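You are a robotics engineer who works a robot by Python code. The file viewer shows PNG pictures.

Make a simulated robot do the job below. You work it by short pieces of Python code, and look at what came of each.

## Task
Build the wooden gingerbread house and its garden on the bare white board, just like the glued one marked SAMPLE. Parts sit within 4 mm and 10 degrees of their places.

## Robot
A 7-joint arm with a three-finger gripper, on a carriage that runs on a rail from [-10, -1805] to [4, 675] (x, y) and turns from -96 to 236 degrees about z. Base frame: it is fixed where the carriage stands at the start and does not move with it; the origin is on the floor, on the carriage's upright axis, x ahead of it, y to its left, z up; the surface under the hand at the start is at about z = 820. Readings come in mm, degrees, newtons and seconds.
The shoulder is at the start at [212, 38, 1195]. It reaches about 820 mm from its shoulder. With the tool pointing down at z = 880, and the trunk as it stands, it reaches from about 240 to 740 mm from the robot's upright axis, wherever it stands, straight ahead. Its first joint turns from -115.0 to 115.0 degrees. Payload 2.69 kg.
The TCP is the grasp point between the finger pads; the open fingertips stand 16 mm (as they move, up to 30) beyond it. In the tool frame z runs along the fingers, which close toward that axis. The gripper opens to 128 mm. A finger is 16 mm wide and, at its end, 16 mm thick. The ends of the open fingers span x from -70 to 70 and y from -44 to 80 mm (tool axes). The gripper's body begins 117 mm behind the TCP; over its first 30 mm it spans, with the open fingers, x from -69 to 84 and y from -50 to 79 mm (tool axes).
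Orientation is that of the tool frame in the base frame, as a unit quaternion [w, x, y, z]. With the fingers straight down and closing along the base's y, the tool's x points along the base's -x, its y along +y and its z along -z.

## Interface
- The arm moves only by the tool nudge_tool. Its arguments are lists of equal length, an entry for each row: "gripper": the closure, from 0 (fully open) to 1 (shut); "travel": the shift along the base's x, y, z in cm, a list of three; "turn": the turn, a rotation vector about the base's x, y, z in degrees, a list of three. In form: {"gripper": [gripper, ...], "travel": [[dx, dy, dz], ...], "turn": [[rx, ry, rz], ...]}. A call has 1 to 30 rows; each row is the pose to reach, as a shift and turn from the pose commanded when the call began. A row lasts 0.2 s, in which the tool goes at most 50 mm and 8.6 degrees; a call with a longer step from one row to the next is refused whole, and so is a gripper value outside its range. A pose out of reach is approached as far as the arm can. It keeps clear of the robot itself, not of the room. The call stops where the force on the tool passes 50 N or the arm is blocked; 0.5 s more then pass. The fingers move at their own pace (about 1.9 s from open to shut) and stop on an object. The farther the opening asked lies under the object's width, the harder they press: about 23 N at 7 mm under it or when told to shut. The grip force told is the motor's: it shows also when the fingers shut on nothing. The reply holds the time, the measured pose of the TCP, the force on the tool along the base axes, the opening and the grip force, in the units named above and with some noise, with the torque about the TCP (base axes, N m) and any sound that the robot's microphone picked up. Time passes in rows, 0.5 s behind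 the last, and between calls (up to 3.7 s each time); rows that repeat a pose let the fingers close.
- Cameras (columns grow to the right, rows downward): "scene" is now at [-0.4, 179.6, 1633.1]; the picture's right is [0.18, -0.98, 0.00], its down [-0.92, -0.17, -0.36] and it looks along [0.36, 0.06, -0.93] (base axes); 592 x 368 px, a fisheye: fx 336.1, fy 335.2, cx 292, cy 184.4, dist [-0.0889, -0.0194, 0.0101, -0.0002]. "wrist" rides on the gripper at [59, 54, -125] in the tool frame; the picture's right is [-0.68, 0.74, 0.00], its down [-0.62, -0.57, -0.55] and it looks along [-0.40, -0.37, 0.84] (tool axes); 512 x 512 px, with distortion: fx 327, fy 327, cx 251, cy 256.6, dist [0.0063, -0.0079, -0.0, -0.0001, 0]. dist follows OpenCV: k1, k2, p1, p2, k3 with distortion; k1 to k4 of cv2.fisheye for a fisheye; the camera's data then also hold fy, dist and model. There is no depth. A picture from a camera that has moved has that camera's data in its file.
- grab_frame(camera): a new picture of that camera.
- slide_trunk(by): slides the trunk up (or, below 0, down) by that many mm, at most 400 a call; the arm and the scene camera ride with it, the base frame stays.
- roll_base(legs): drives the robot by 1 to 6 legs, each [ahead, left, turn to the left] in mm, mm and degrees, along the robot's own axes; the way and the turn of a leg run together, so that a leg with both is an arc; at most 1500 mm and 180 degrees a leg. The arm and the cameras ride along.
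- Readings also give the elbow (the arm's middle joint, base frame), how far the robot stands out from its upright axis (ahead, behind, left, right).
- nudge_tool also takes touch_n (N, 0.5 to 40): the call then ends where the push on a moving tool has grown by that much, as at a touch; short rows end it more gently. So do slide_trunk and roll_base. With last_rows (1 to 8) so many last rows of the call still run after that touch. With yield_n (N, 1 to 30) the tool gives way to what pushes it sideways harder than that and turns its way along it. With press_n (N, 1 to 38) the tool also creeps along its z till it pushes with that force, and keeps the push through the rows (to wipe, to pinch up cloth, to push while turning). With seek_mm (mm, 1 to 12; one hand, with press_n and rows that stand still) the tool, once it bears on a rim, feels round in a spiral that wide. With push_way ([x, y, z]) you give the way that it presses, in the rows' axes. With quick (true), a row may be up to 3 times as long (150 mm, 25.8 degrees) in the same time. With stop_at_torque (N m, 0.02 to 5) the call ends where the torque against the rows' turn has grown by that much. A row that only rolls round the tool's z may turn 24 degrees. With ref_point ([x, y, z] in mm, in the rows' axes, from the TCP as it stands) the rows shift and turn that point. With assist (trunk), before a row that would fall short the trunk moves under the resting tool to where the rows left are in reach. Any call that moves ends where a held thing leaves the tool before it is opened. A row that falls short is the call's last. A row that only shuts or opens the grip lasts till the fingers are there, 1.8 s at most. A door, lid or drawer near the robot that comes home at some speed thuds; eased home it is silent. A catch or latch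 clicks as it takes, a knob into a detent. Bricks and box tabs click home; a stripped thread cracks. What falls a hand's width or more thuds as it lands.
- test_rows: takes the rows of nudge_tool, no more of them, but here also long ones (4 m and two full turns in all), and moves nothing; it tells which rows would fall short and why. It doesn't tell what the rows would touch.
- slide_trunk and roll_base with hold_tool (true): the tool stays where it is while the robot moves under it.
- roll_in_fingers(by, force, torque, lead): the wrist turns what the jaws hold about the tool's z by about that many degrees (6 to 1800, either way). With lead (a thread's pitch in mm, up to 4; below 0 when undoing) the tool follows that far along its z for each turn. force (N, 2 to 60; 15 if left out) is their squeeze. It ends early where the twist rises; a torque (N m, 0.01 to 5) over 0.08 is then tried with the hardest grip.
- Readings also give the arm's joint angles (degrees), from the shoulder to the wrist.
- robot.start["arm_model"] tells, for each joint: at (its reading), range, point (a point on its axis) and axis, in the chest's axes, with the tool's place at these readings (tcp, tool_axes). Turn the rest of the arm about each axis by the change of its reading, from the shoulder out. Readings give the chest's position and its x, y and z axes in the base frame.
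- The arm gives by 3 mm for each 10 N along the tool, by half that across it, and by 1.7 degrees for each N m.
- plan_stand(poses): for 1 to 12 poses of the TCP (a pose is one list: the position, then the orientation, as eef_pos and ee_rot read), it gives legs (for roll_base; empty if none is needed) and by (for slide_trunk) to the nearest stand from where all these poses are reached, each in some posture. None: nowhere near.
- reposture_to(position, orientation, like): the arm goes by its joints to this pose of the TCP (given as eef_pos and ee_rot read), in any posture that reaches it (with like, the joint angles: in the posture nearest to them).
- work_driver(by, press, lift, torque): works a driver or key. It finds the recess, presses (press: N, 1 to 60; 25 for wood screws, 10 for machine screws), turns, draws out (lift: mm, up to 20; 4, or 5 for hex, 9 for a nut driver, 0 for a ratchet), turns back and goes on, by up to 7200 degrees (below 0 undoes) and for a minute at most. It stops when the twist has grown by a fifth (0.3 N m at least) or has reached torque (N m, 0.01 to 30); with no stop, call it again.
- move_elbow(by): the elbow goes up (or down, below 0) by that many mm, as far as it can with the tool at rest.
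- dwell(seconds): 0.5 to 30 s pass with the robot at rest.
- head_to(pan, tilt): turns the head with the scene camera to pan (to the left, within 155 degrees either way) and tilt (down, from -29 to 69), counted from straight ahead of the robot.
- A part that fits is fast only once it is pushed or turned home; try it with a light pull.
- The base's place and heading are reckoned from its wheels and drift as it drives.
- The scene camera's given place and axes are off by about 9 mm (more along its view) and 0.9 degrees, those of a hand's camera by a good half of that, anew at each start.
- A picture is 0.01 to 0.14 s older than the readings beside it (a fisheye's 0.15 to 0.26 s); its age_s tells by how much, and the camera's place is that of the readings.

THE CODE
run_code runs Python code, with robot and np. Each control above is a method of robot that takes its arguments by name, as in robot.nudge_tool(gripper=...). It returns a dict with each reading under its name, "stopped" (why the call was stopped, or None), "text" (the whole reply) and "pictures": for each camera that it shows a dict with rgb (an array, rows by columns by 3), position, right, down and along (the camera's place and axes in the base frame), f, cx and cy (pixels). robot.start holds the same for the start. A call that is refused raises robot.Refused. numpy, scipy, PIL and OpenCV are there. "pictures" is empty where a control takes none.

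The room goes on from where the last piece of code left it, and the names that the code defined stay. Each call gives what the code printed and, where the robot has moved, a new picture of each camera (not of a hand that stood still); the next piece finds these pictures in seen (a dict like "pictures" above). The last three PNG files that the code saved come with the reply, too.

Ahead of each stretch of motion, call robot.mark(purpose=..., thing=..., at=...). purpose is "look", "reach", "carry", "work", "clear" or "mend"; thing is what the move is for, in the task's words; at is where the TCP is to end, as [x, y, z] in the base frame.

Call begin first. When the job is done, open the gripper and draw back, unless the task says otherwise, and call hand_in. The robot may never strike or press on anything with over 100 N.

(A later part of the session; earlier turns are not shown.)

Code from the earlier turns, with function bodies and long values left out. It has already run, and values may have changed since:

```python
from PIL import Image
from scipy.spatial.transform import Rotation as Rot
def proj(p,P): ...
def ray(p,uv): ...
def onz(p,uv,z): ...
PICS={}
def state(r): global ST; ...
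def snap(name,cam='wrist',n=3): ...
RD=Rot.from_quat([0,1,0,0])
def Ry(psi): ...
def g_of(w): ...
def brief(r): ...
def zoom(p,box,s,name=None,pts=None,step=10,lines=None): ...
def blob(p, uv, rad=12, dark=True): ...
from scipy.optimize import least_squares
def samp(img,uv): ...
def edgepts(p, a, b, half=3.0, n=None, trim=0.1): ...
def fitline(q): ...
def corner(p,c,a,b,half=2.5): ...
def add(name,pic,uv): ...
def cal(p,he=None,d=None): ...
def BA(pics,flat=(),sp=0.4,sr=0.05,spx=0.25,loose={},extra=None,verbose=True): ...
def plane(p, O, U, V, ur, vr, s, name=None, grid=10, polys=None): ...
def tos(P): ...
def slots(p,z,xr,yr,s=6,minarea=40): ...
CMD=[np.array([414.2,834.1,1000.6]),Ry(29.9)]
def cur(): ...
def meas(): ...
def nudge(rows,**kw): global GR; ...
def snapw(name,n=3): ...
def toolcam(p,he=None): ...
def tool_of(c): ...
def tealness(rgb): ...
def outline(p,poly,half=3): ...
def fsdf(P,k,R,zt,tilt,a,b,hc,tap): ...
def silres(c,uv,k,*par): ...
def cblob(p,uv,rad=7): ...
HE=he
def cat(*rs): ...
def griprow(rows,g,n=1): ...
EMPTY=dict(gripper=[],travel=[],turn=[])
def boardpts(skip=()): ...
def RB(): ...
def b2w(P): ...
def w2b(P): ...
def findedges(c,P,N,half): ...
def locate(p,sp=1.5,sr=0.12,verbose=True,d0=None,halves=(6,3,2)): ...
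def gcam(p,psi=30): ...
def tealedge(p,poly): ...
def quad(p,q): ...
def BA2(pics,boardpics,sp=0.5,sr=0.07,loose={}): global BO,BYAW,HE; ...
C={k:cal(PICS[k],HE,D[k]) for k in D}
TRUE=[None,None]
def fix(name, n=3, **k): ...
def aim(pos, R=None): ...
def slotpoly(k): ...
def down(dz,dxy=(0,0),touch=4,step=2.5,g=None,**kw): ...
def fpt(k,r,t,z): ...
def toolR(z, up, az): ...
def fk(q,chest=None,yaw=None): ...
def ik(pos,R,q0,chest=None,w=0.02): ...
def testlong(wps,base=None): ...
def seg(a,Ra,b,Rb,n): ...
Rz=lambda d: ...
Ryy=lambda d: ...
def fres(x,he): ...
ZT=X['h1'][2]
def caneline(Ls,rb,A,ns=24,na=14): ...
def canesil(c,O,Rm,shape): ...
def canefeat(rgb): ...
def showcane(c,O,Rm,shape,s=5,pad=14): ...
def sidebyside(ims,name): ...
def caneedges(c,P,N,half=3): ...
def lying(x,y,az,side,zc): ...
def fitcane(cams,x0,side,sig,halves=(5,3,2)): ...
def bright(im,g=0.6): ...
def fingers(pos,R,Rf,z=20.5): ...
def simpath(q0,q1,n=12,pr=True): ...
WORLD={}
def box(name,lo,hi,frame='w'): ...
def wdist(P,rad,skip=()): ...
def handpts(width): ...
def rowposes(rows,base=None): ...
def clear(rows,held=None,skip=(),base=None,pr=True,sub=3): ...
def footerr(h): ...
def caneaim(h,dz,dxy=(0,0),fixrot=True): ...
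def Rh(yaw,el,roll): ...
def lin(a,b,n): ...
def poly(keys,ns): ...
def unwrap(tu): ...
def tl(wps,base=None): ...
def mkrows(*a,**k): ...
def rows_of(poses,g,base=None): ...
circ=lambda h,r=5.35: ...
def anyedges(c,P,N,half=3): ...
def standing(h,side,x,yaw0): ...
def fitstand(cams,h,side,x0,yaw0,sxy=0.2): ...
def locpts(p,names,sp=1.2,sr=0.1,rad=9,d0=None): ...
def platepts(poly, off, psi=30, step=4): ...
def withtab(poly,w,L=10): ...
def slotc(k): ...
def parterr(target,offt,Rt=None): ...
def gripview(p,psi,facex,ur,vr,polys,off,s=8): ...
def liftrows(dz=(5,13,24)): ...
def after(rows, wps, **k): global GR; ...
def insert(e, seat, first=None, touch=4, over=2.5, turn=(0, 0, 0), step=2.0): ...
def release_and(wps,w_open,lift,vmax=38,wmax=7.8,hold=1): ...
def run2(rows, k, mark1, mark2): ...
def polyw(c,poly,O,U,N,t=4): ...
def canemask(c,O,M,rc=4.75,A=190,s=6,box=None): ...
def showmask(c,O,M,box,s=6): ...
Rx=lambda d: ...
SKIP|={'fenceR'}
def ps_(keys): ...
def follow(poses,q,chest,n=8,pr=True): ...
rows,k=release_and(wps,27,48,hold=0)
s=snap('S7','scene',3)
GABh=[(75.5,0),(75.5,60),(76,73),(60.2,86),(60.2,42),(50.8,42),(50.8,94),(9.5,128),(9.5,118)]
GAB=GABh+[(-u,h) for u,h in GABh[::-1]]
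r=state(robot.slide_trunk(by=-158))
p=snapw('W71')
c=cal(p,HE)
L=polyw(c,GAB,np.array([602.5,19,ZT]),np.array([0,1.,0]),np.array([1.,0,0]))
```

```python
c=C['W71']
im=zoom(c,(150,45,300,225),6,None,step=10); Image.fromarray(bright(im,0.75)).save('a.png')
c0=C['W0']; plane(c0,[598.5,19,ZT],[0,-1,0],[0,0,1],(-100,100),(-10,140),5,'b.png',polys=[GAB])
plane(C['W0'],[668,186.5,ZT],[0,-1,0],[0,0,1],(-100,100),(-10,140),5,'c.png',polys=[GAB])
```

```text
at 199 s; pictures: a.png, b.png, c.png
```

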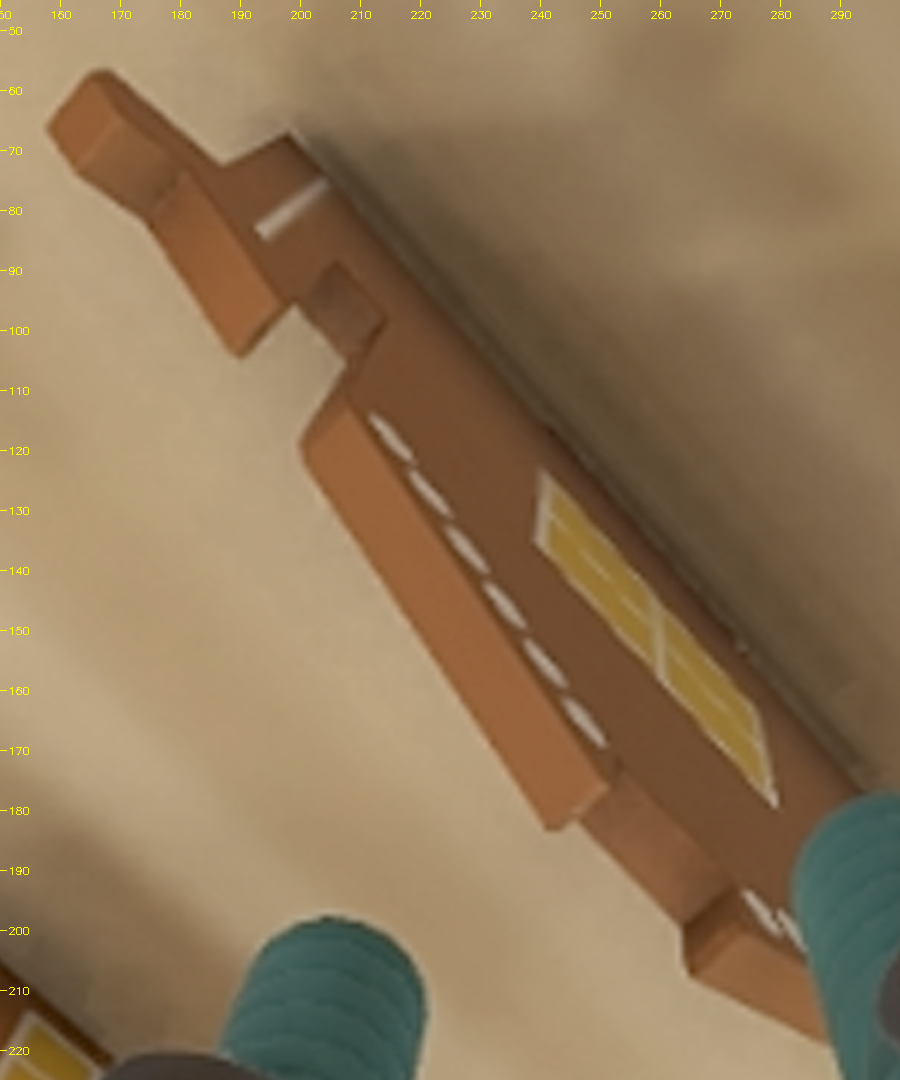

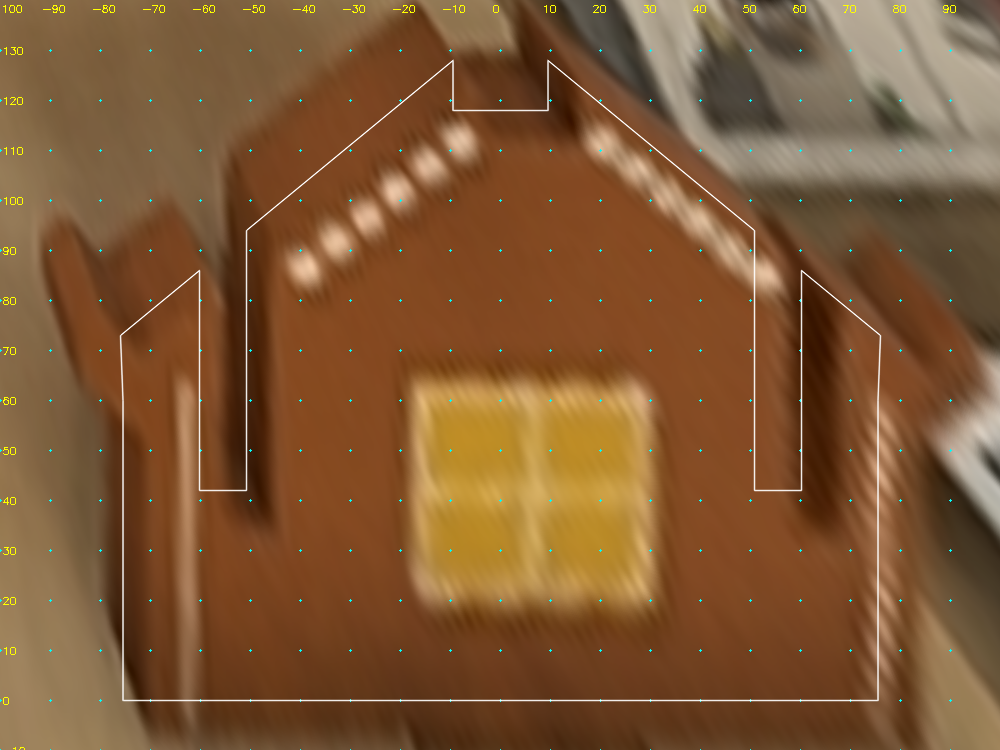

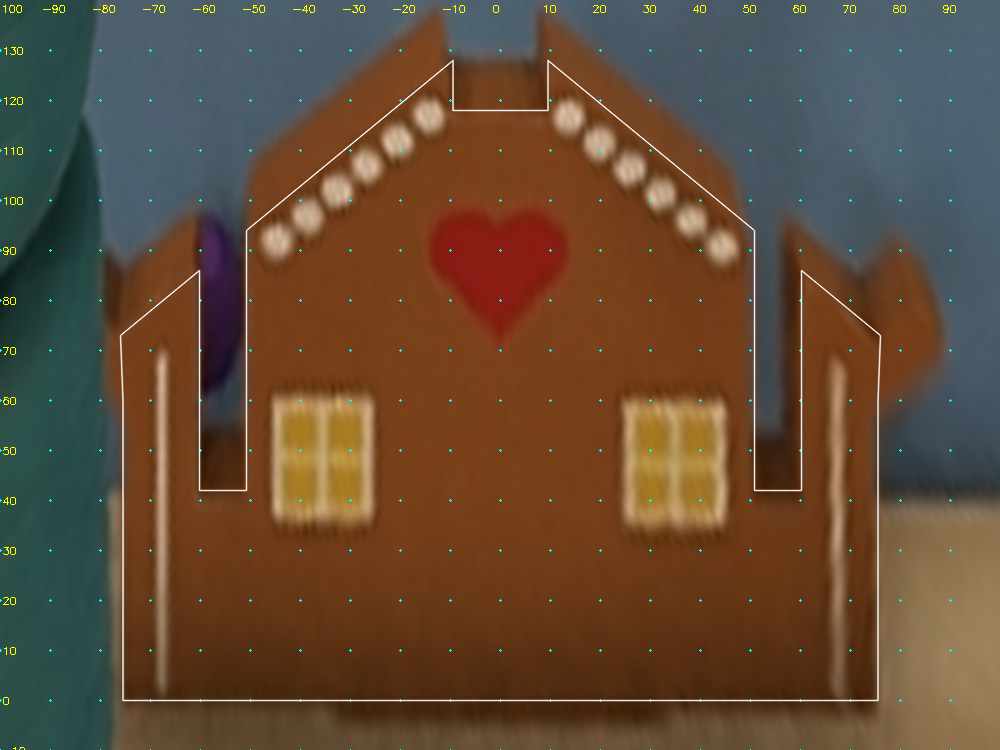

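```python
def fitpose(c,pts,uv,O,R0=None,sig=(10,10,1,2,0.3,3),pr=True):
    # pts in the part's frame; pose = O+d, small turn about the part's origin
    R0=R0 or Rot.identity(); pts=np.array(pts,float); uv=np.array(uv,float); sig=np.array(sig,float)
    f=lambda x:O+x[:3]+(Rot.from_rotvec(x[3:],degrees=True)*R0).apply(pts)
    s=least_squares(lambda x:np.r_[((proj(c,f(x))-uv)/0.6).ravel(),x/sig],np.zeros(6),loss='soft_l1')
    if pr: print('fit O',(O+s.x[:3]).round(2),'turn',s.x[3:].round(2),'res',np.linalg.norm(proj(c,f(s.x))-uv,axis=1).round(1))
    return O+s.x[:3],Rot.from_rotvec(s.x[3:],degrees=True)*R0
pts=[(4,9.5,128),(-4,9.5,128),(-4,-9.5,128),(4,-9.5,128),(-4,50.8,94),(4,50.8,94),(-4,60.2,86),(4,60.2,86),(4,75.5,0),(4,50.8,42),(4,60.2,42)]
uv=np.array([(607,790),(553,833),(688,975),(737,930),(298,448),(347,400),(240,358),(283,310),(290,133),(385,320),(335,262)])/6+[150,45]
Og,Rg=fitpose(C['W71'],pts,uv,np.array([602.5,19,ZT]))
print(Og+Rg.apply([0,0,105]), tool_of(C['W71'])[0], (tool_of(C['W71'])[1]*RD.inv()).as_rotvec(degrees=True).round(2))
def wire(c,poly,O,R,t=4):
    q=poly+[poly[0]]; L=[proj(c,O+R.apply([[s*t,u,h] for u,h in q])) for s in(-1,1)]
    return L+[proj(c,O+R.apply([[-t,u,h],[t,u,h]])) for u,h in poly]
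zoom(C['W71'],(150,45,300,225),6,'a.png',lines=wire(C['W71'],GAB,Og,Rg))
```

```text
fit O [599.51  16.99 847.66] turn [-0.22  0.07 -0.62] res [1.1 1.9 1.5 0.8 1.  1.2 1.1 0.9 0.1 0.9 0.4]
[599.64739089  17.38447459 952.65450196] [ 595.05053338   13.99879334 1032.82568924] [ -0.42   0.2  -89.99]
at 199 s; pictures: a.png
```

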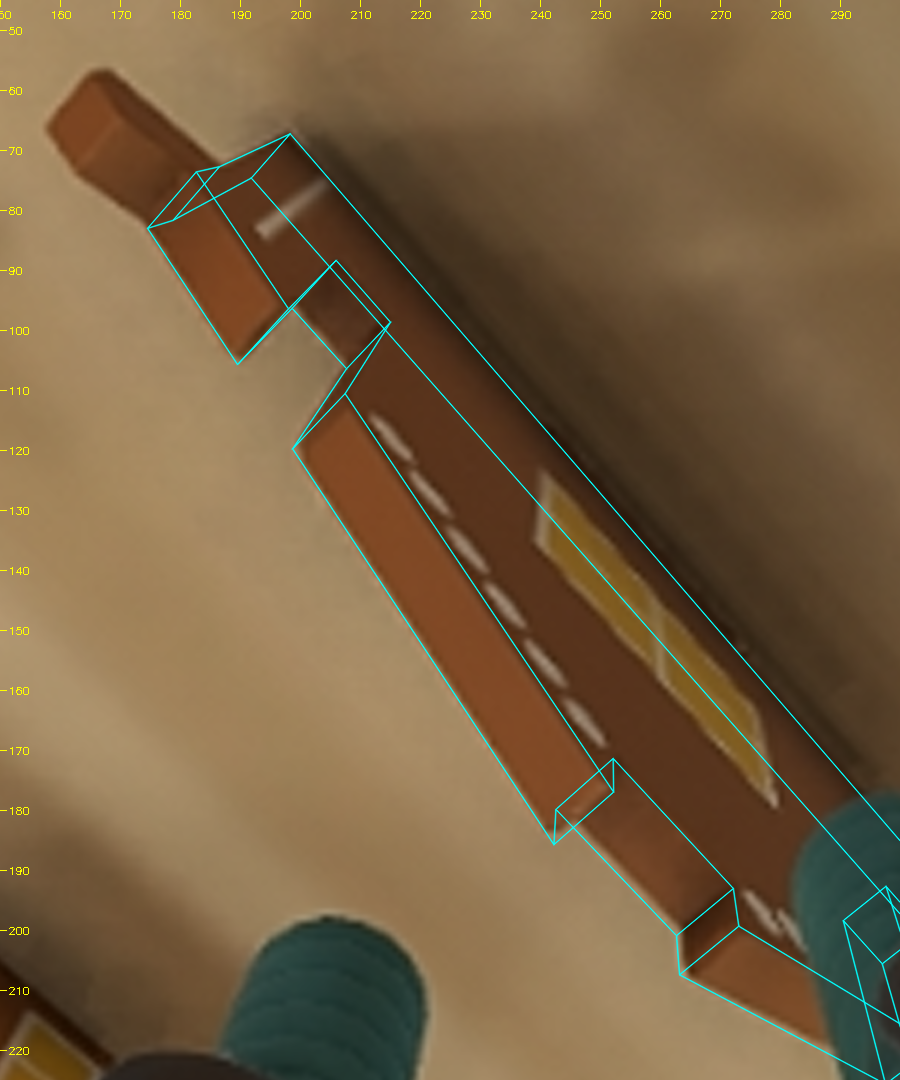

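```python
TRUE[0],TRUE[1]=tool_of(C['W71'])
gB=np.array([599.65-3.75,17.4,ZT+112])
pc,Rk=aim(gB,Ry(-90.5))
rows=mkrows([(pc+[0,0,45],Rk,g_of(38)),(pc,Rk,g_of(36))],30,7)
rows=griprow(rows,rows['gripper'][-1],1)
robot.mark(purpose='reach',thing='back gable',at=gB.round(1).tolist())
r=nudge(rows)
p=snapw('W72'); c=cal(p,HE); C['W72']=c
zoom(c,(60,60,400,400),3,'a.png',lines=wire(c,GAB,Og,Rg),step=20)
print(tool_of(c)[0])
```

```text
t 200.1 pos [595.6, 17.7, 958.8] rotvec vs down [ -0.1  -0.3 -90.5] F [0.2, 0.5, 0.6] T [-0.02, 0.03, 0.0] w 36.0 gf 0.1 J [-4.9, 37.7, 51.4, 76.2, -16.6, 61.2, 40.7] STOP: None
    ["joints allow a turn about the tool's z of: [140.0, -220.0]"]
    meas-plan [ 0.2 -0.4 -2.5] [-0.1 -0.1  0. ]
W72 cam in tool (meas, cmd) [  59.1   54.4 -124.8] [  59.1   54.3 -122.3]
[595.69696346  17.8299006  958.18424192]
at 200 s; pictures: scene, wrist, a.png
```

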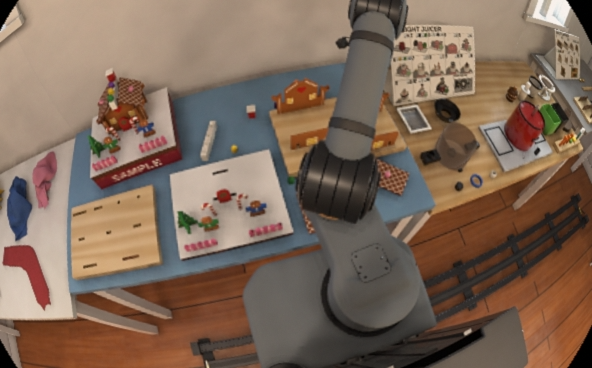

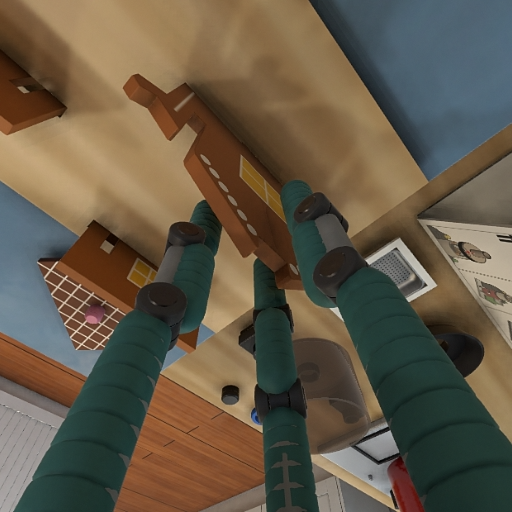

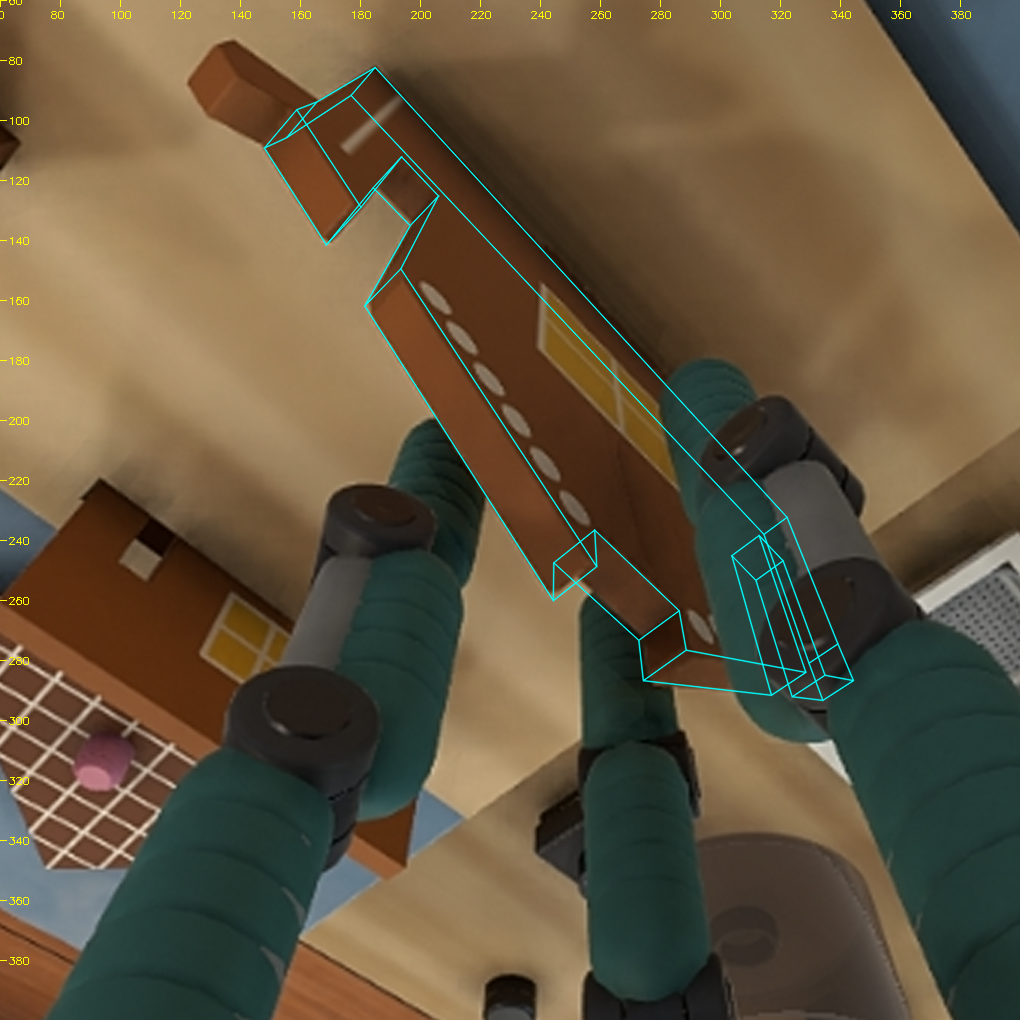

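```python
TRUE[0],TRUE[1]=tool_of(C['W72'])
robot.mark(purpose='reach',thing='back gable',at=gB.round(1).tolist())
r=nudge(griprow(EMPTY,1.0,2))
p=snapw('W73'); c=cal(p,HE); C['W73']=c
zoom(c,(60,60,400,400),3,'a.png',lines=wire(c,GAB,Og,Rg),step=20)
offG=np.array([3.75,0,-110.5])
GABT=[(22,0),(22,-9),(-22,-9),(-22,0)]
GABF=[(22,-9),(22,0),(75.5,0),(75.5,58),(90,75),(82,83),(76,73),(9.5,128),(-9.5,128),(-76,73),(-82,83),(-90,75),(-75.5,58),(-75.5,0),(-22,0),(-22,-9)]
held=platepts(GABF,offG,-90)
hovB=slotc('back')-offG+[0,0,20]
rows=after(liftrows((5,14,28)),[([594,120,1003],Ry(-90.4),1),([580,330,1003],Ry(-90.4),1),(hovB+[4,-12,14],Ry(-90.3),1),(hovB,Ry(-90.3),1)],vmax=40)
clear(rows,held,skip=('gableB',)); print(robot.test_rows(**rows)['text'],hovB)
```

```text
t 201.0 pos [595.8, 17.7, 958.7] rotvec vs down [ -0.1  -0.3 -90.5] F [1.3, 0.3, 0.0] T [-0.01, -0.03, -0.01] w 15.7 gf 23.1 J [-5.0, 37.8, 51.4, 76.2, -16.6, 61.0, 40.7] STOP: None
    ['mean force: [0.11, 0.24, -0.19]', "joints allow a turn about the tool's z of: [140.0, -220.0]"]
    meas-plan [ 0.4 -0.4 -2.6] [-0.1 -0.1  0. ]
W73 cam in tool (meas, cmd) [  59.1   54.2 -124.8] [  59.1   54.3 -122.2]
clearance [(-8.6, 'trayR', 'held'), (-2.3, 'trayR', 'held'), (8.4, 'trayR', 'held'), 18, 22, 27, 31, 31, 31, 31, 31, 28, 29, 25, 20, (7.0, 'board', 'held')]
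every row is in reach [513.70477228 468.12445375 972.4045976 ]
at 201 s; pictures: scene, wrist, a.png
```

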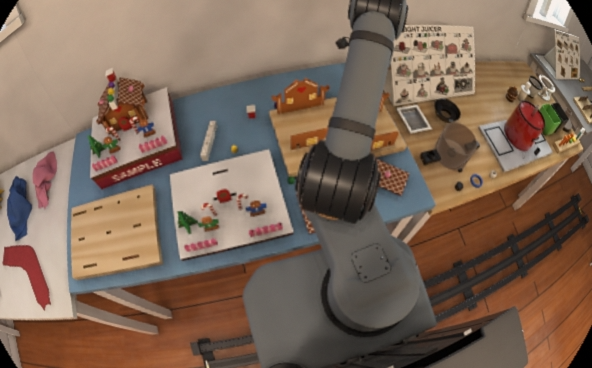

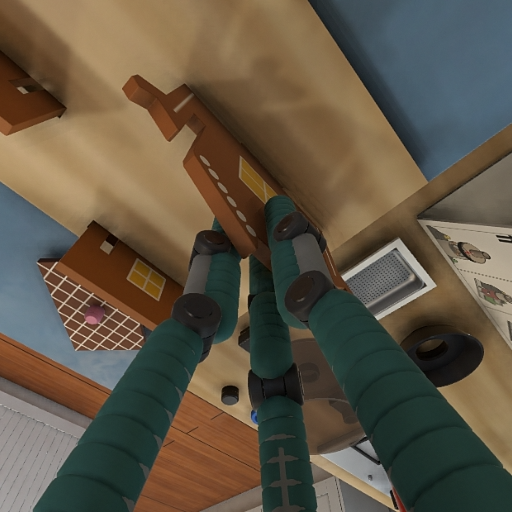

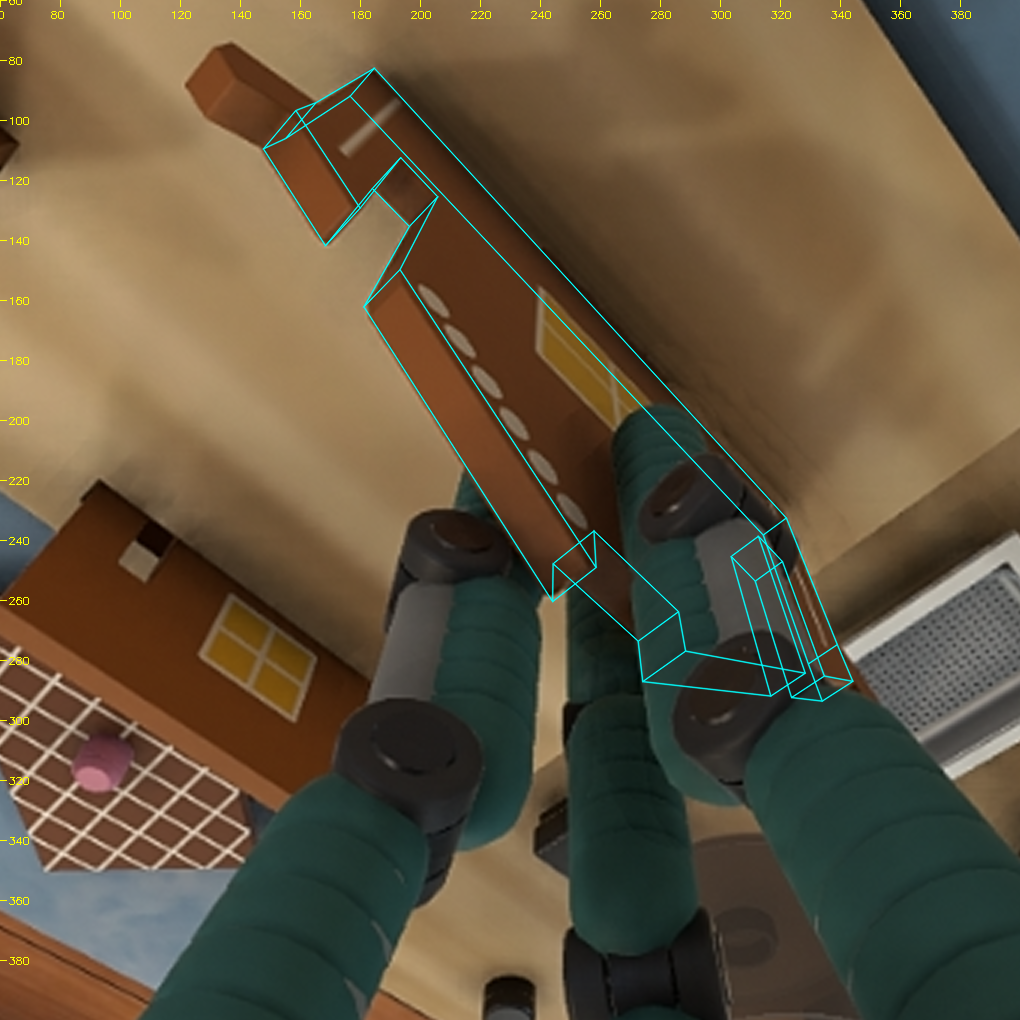

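```python
hovB=slotc('back')-offG+[0,0,27]
rows=after(liftrows((5,14,28)),[([594,120,1005],Ry(-90.4),1),([580,330,1005],Ry(-90.4),1),(hovB+[4,-12,12],Ry(-90.3),1),(hovB,Ry(-90.3),1)],vmax=40)
rows=griprow(rows,1,1)
robot.mark(purpose='carry',thing='back gable',at=(slotc('back')-offG).round(1).tolist())
r=nudge(rows)
c=fix('W74',sp=4,sr=0.3)
Oh=TRUE[0]+TRUE[1].apply(Ry(-90).inv().apply(offG)); Rh=TRUE[1]*Ry(-90).inv()
zoom(c,(60,40,400,380),3,'a.png',lines=wire(c,GAB,Oh,Rh)+[proj(c,slotpoly('back')),proj(c,slotpoly('front'))],step=20)
print(Oh-slotc('back'))
```

```text
t 204.8 pos [511.5, 466.8, 979.1] rotvec vs down [  0.1   0.1 -90.5] F [0.8, -0.2, -0.3] T [-0.02, 0.03, 0.01] w 15.7 gf 23.0 J [-52.1, 37.5, 34.3, 107.2, -11.3, 44.8, 92.6] STOP: None
    ["joints allow a turn about the tool's z of: [90.0, -280.0]"]
    meas-plan [-2.2 -1.3 -0.3] [ 0.2 -0.  -0.2]
W74 cam in tool (meas, cmd) [  59.9   53.7 -125.3] [  58.    51.7 -125.2]
locate: n 129 mad 0.07 d [ 0.84  0.11 -0.58 -0.03 -0.04  0.06 -0.08] tool [511.56 467.99 978.48] [  0.19   0.14 -90.54]
[-2.08525076  0.24313477 26.0813766 ]
at 205 s; pictures: scene, wrist, a.png
```

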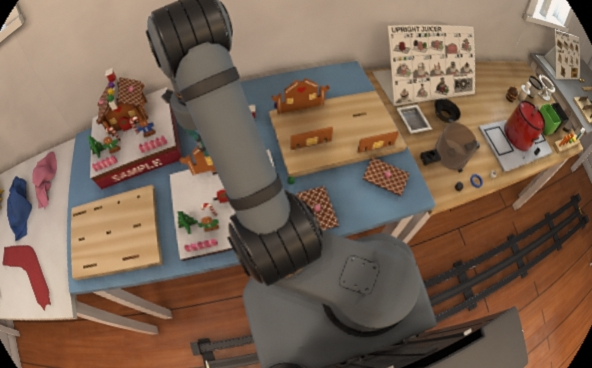

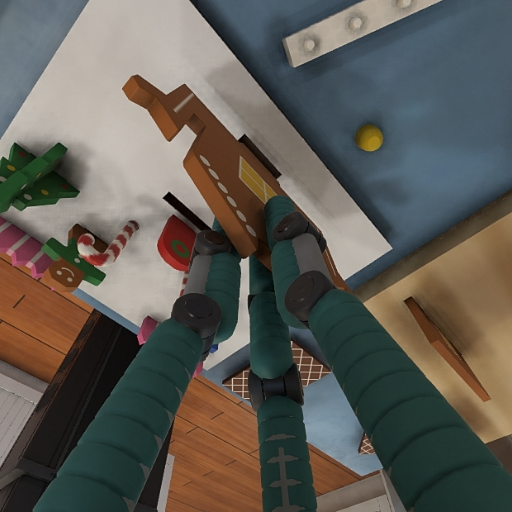

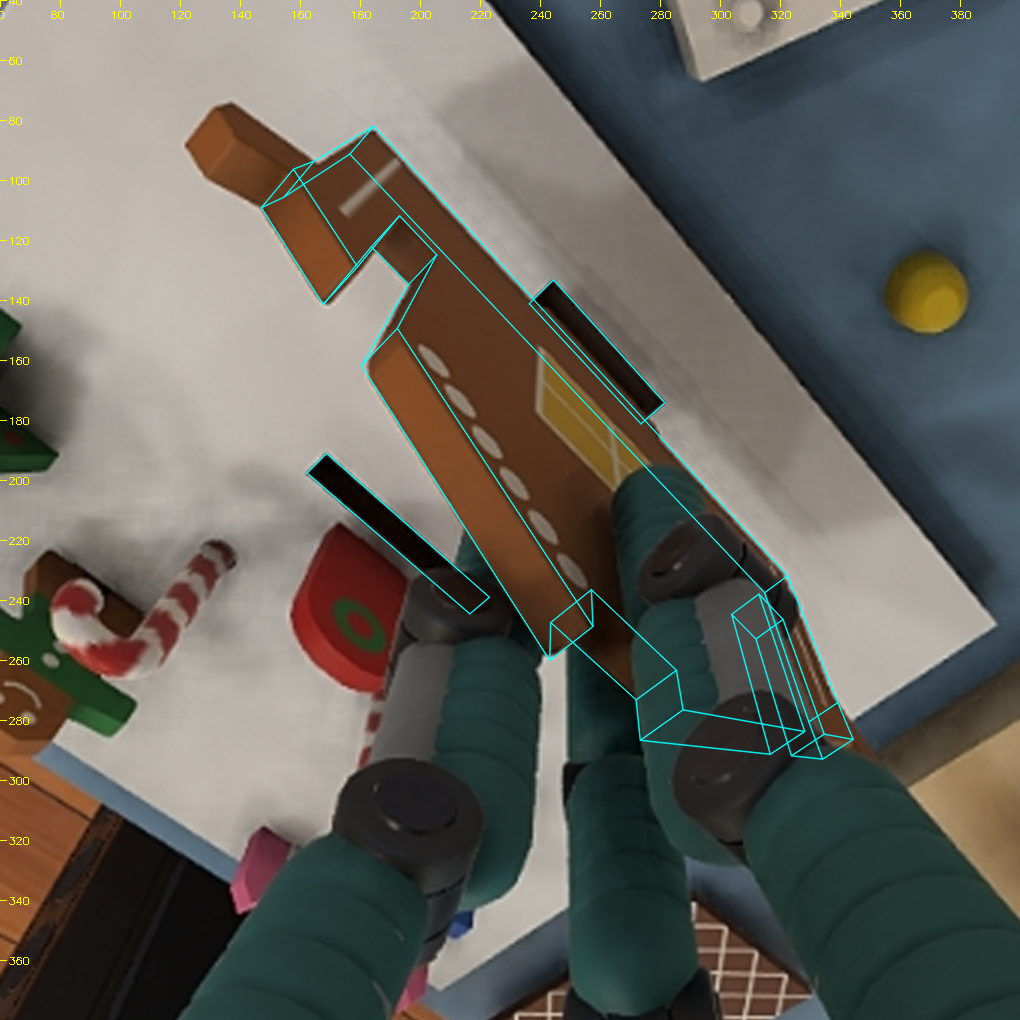

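```python
c=C['W74']
# relative pose from the grasp picture
tp,tR=tool_of(C['W73']); rel=tR.inv().apply(Og-tp); relR=tR.inv()*Rg
Oh2=TRUE[0]+TRUE[1].apply(rel); print('by grasp picture',Oh2-slotc('back'),(TRUE[1]*relR).as_rotvec(degrees=True))
a=zoom(c,(150,70,300,200),7,None,lines=wire(c,GAB+[],Oh,Rh)[:2],step=10)
b=zoom(c,(150,70,300,200),7,None,step=10)
Image.fromarray(bright(a,.7)).save('a.png');Image.fromarray(bright(b,.7)).save('b.png')
```

```text
by grasp picture [-2.57224968 -0.08689345 26.17955923] [ 0.23115493  0.26014153 -0.72843346]
at 205 s; pictures: a.png, b.png
```

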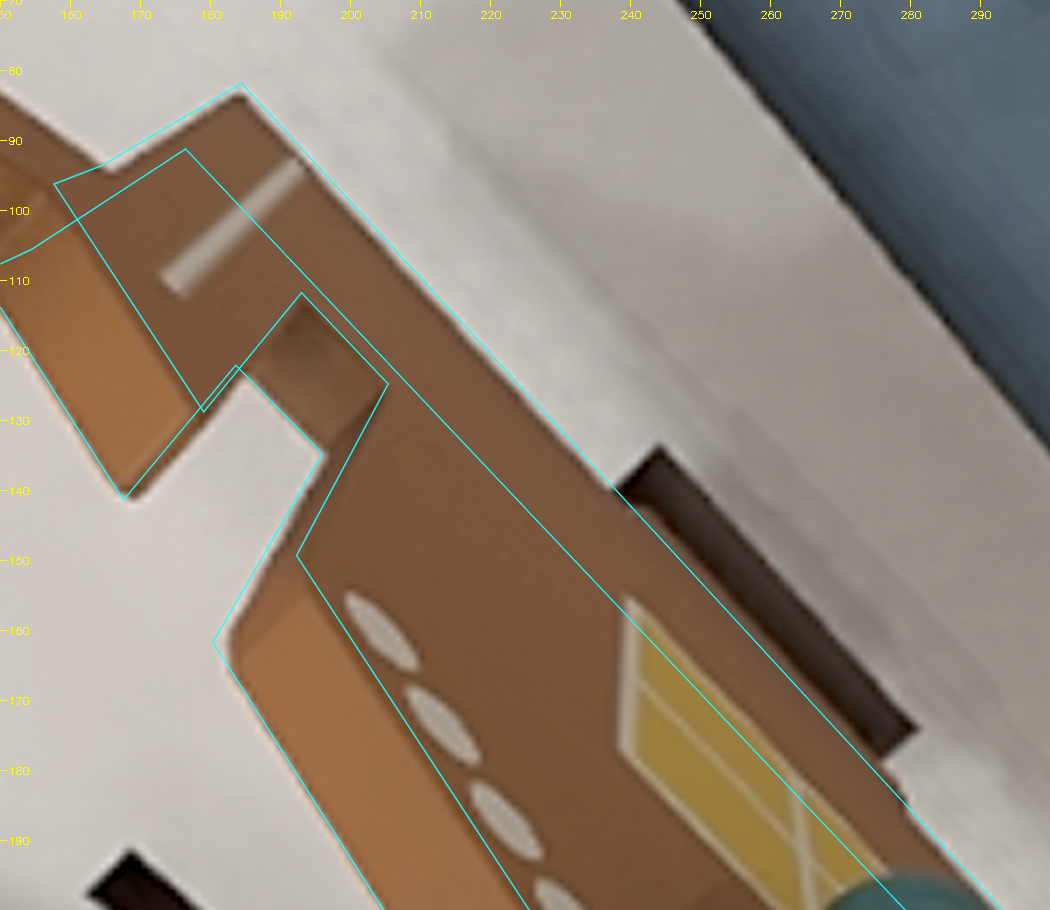

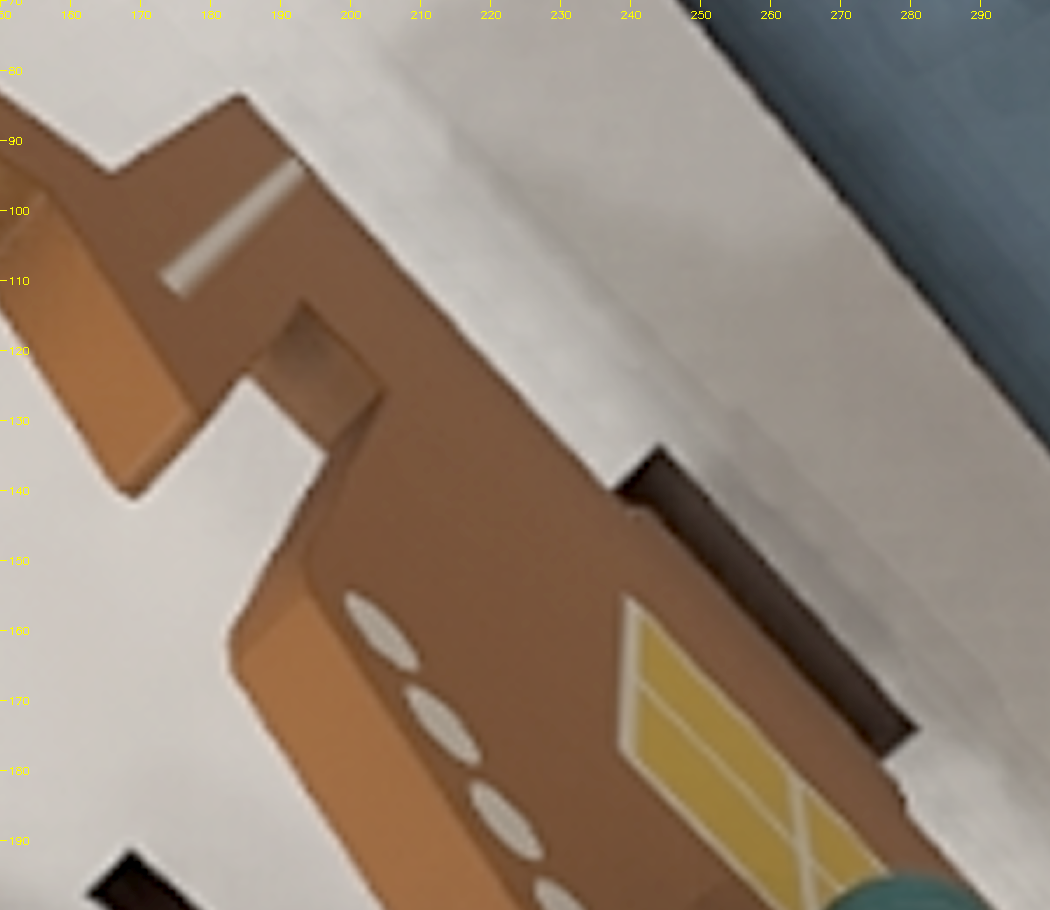

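```python
def onplane(p,uv,O,N):
    v=ray(p,np.atleast_2d(np.array(uv,float))); t=((np.array(O)-p['position'])@N)/(v@N); return p['position']+v*t[:,None]
q=onplane(c,[(240,142.5),(279.3,185.5),(184.3,83.3),(242.5,142.5),(279,183)],Oh2+[4,0,0],Rh.apply([1,0,0])); print((q-slotc('back')).round(2))
q=onz(c,np.array([(240,142.5),(279.3,185.5),(184.3,83.3)]),Oh2[2]); print((q-slotc('back')).round(2))
```

```text
[[  1.65  23.39  24.35]
 [  1.24 -20.24  25.08]
 [  2.14  75.16  27.6 ]
 [  1.63  20.98  17.05]
 [  1.24 -20.61  18.89]]
[[  1.99  23.68  26.18]
 [  1.45 -19.87  26.18]
 [  1.87  75.24  26.18]]
at 205 s; pictures: none, as the robot has not moved
```

```python
Of=slotc('back')+[1.7,0,26.1]
im=plane(c,Of,Rh.apply([0,1,0])*-1,Rh.apply([0,0,1]),(-100,80),(-20,135),6,None,polys=[GAB,GABT])
Image.fromarray(bright(im,.65)).save('a.png')
```

```text
at 205 s; pictures: a.png
```

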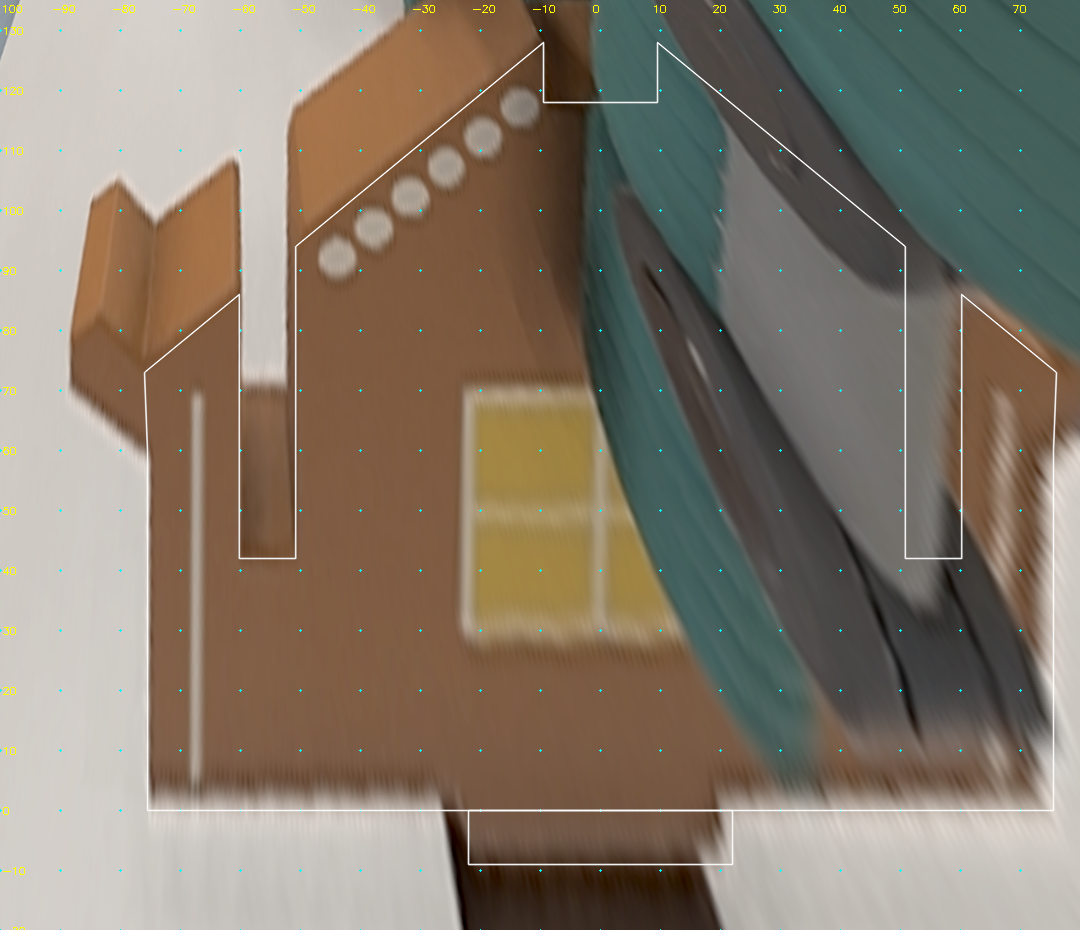

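```python
robot.mark(purpose='carry',thing='back gable',at=(slotc('back')-offG).round(1).tolist())
r=insert(np.array([-2.3,0.2,26.1]),0,turn=(-0.2,-0.2,0.2))
SKIP.add('back')
c=fix('W75',sp=2,sr=0.2,d0=C['W74']['d'][:3])
Oh2=TRUE[0]+TRUE[1].apply(rel); print('part-target',Oh2-slotc('back'),(TRUE[1]*relR).as_rotvec(degrees=True))
zoom(c,(60,40,400,380),3,'a.png',lines=wire(c,GAB,slotc('back'),RB())[:2],step=20)
```

```text
t 206.7 pos [516.3, 467.1, 961.2] rotvec vs down [  0.5  -0.3 -90.1] F [-0.1, 0.3, -0.2] T [0.04, 0.02, -0.03] w 15.7 gf 23.0 J [-52.3, 37.9, 36.9, 107.2, -10.7, 41.2, 93.2] STOP: stopped in row 6: the force on the tool changed by as much as was asked; the commanded pose now lies on the row's line, as far along as the tool got
    ["joints allow a turn about the tool's z of: [80.0, -280.0]", "stopped in row 6: the force on the tool changed by as much as was asked; the commanded pose now lies on the row's line, as far along as the tool got"]
    meas-plan [ 0.3 -0.8  9.9] [ 0.4 -0.3  0. ]
W75 cam in tool (meas, cmd) [  59.1   54.3 -125.3] [  58.4   53.6 -125.9]
locate: n 94 mad 0.08 d [-0.19  0.34  0.25 -0.03 -0.06 -0.   -0.07] tool [515.94 467.23 961.56] [  0.41  -0.34 -90.01]
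part-target [ 2.67045534 -1.14826331  9.28185181] [ 0.05754529 -0.18591174 -0.20123997]
at 207 s; pictures: scene, wrist, a.png
```

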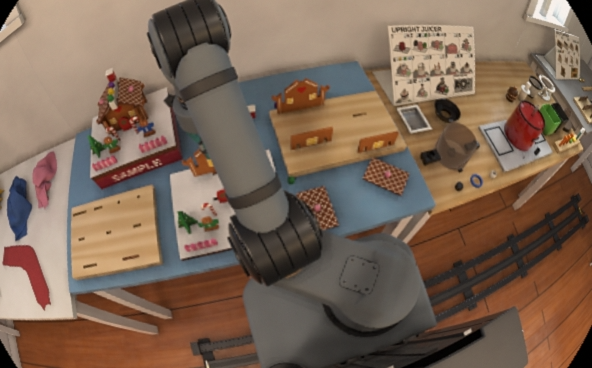

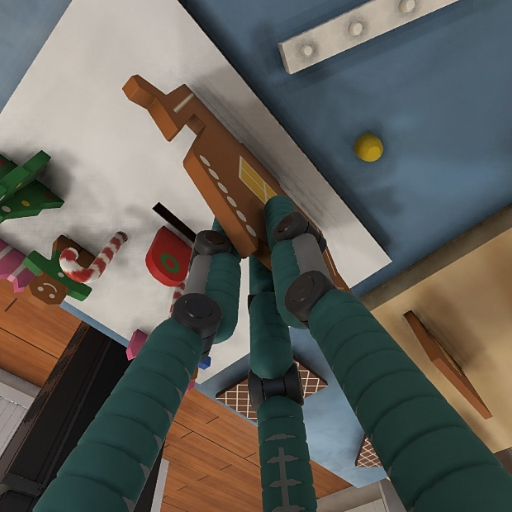

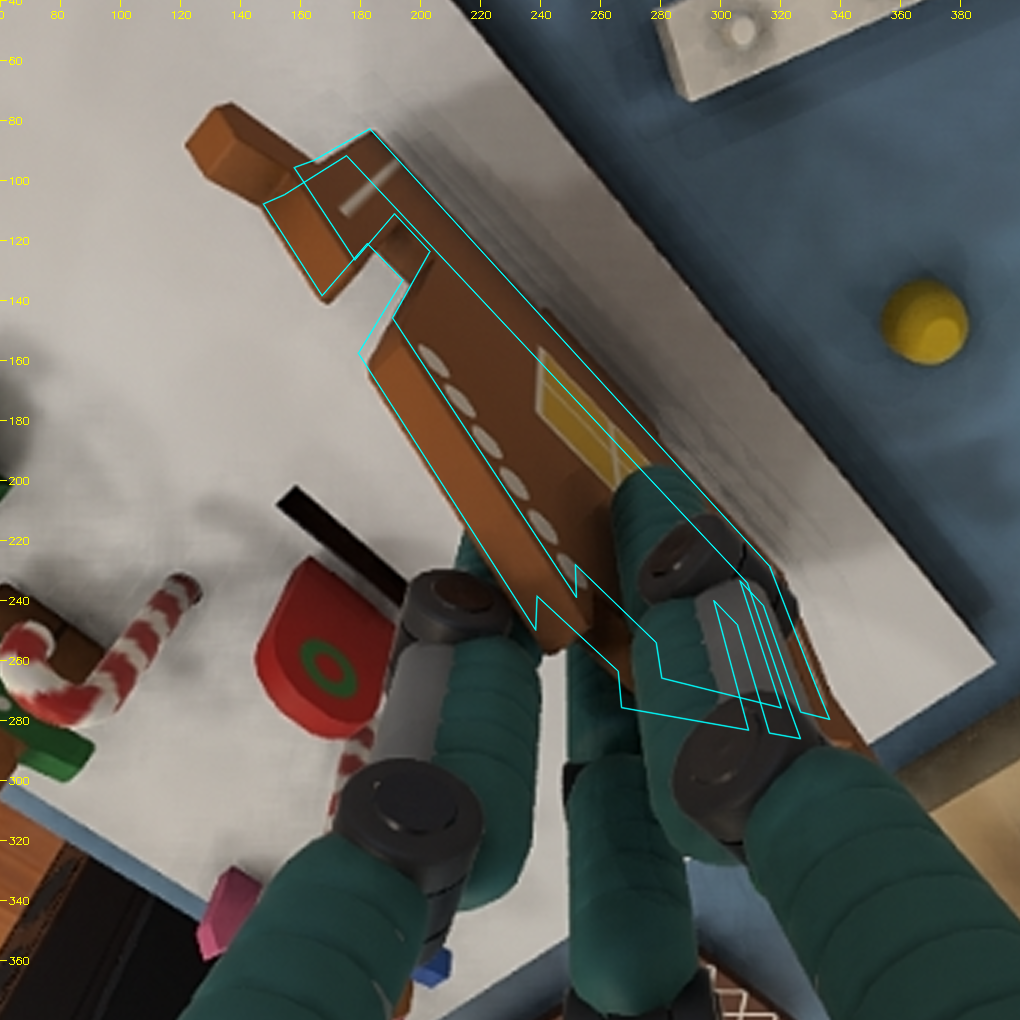

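```python
robot.mark(purpose='carry',thing='back gable',at=(slotc('back')-offG).round(1).tolist())
zs=[-0.5,-0.5,1.5,3.5,5.5,7.5,9.5,11.5]
rows=dict(gripper=[1.0]*len(zs),travel=[[-0.27,0.07,-z/10] for z in zs],turn=[[0,0,0]]*len(zs))
r=nudge(rows,touch_n=5)
c=fix('W76',sp=2,sr=0.2,d0=C['W74']['d'][:3])
Oh2=TRUE[0]+TRUE[1].apply(rel); print('part-target',Oh2-slotc('back'),(TRUE[1]*relR).as_rotvec(degrees=True))
zoom(c,(60,40,400,380),3,'a.png',lines=wire(c,GAB,slotc('back'),RB())[:2],step=20)
```

```text
t 209.2 pos [512.4, 467.8, 952.6] rotvec vs down [  0.3  -0.4 -90. ] F [0.5, -0.6, 1.0] T [-0.08, -0.01, -0.02] w 15.7 gf 23.3 J [-52.8, 38.1, 38.2, 107.5, -10.6, 39.5, 94.3] STOP: stopped in row 8: the force on the tool changed by as much as was asked; the commanded pose now lies on the row's line, as far along as the tool got
    ["joints allow a turn about the tool's z of: [80.0, -280.0]", "stopped in row 8: the force on the tool changed by as much as was asked; the commanded pose now lies on the row's line, as far along as the tool got"]
    meas-plan [-1.2  0.   2.9] [ 0.1 -0.2  0.1]
W76 cam in tool (meas, cmd) [  61.6   56.7 -125.2] [  61.5   56.1 -125.5]
locate: n 94 mad 0.08 d [-0.66 -1.25 -0.25 -0.01 -0.01 -0.02 -0.06] tool [513.74 468.89 952.46] [  0.09  -0.48 -90.09]
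part-target [ 0.25357786 -0.05367597  0.18293203] [-0.23058775 -0.07319569 -0.27679902]
at 209 s; pictures: scene, wrist, a.png
```

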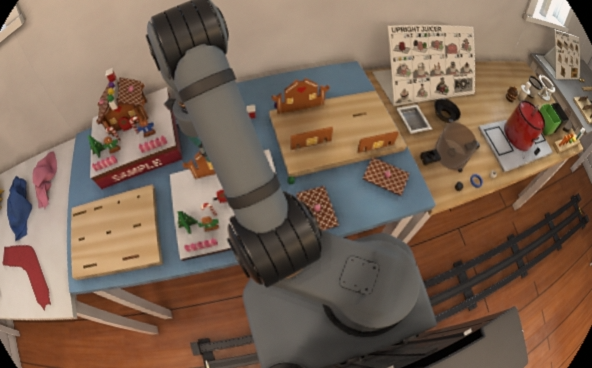

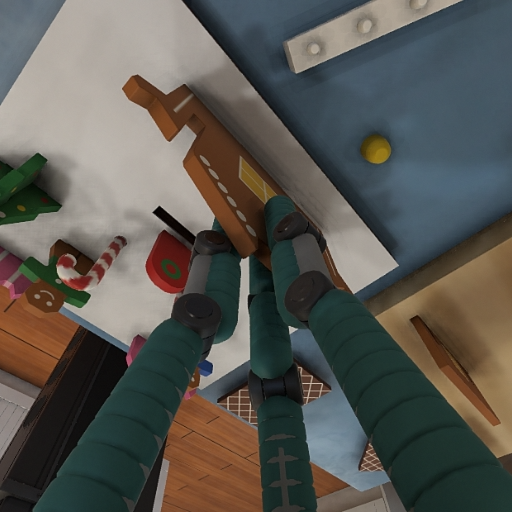

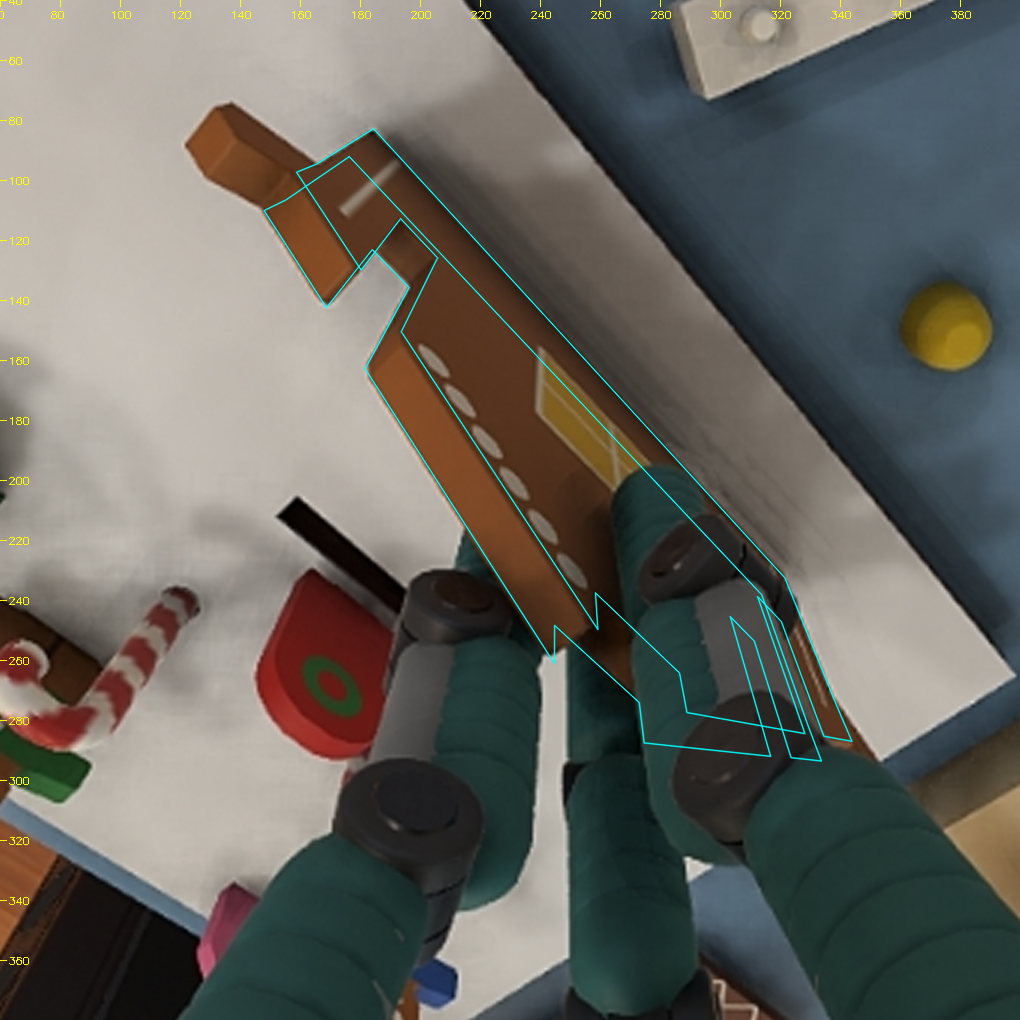

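```python
WORLD.pop('gableB'); box('gB',[91,-76,0],[99,76,75],'b'); box('gBt',[91,-30,75],[99,30,128],'b'); box('gBm',[91,-60,75],[99,60,108],'b'); box('gBe',[91,-90,58],[99,90,86],'b')
zoom(C['W69'],(340,130,450,270),6,'b.png',lines=wire(C['W69'],GAB,np.array([672,186.5,ZT]),Rot.identity())[:2])
CMD[0]=np.array([513.5,468.3,952.5])
rows,k=release_and([([560,400,1028],Ry(-90),g_of(36)),([666,185,1022],Ry(-90.4),g_of(38))],30,54)
clear(rows,skip=('gB','gBt','gBm','gBe')); clear(rows); print(robot.test_rows(**rows)['text'])
r=run2(rows,k,dict(purpose='clear',thing='back gable',at=[513.5,468.3,1006]),dict(purpose='reach',thing='front gable',at=[667,185,959]))
p=snapw('W77'); c=cal(p,HE); C['W77']=c
im=zoom(c,(150,45,300,225),6,None,step=10); Image.fromarray(bright(im,0.8)).save('a.png')
```

```text
clearance [73, 74, 79, 88, 99, 110, 124, 125, 90, 58, 33, 23, 20, 20, 21, 22]
clearance [(2.4, 'gBt', 'joint3'), (2.4, 'gBt', 'joint3'), (3.3, 'gBt', 'finger3'), (3.3, 'gBt', 'finger3'), (5.0, 'gBt', 'finger3'), (12.4, 'gBt', 'finger2'), 17, 29, 52, 58, 33, 23, 20, 20, 21, 22]
every row is in reach
t 210.8 pos [514.4, 466.8, 1006.1] rotvec vs down [  0.3  -0.4 -90. ] F [-0.1, 0.1, -1.4] T [0.0, -0.03, 0.0] w 29.2 gf 0.1 J [-51.2, 36.0, 30.6, 105.8, -13.6, 50.4, 91.7] STOP: None
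    ["joints allow a turn about the tool's z of: [90.0, -280.0]"]
    meas-plan [ 0.9 -1.5 -0.4] [ 0.1 -0.2  0.1]
t 213.4 pos [664.7, 183.3, 1022.1] rotvec vs down [ -0.3   0.1 -90.4] F [-0.1, -0.1, 0.6] T [0.0, 0.05, 0.02] w 37.2 gf 0.0 J [-12.7, 25.1, 47.9, 67.1, -21.8, 77.0, 55.8] STOP: None
    ["joints allow a turn about the tool's z of: [130.0, -240.0]"]
    meas-plan [-1.3 -1.7  0.1] [-0.1  0.2 -0. ]
W77 cam in tool (meas, cmd) [  61.    54.1 -124.2] [  59.5   53.4 -124. ]
at 213 s; pictures: scene, wrist, b.png, a.png
```

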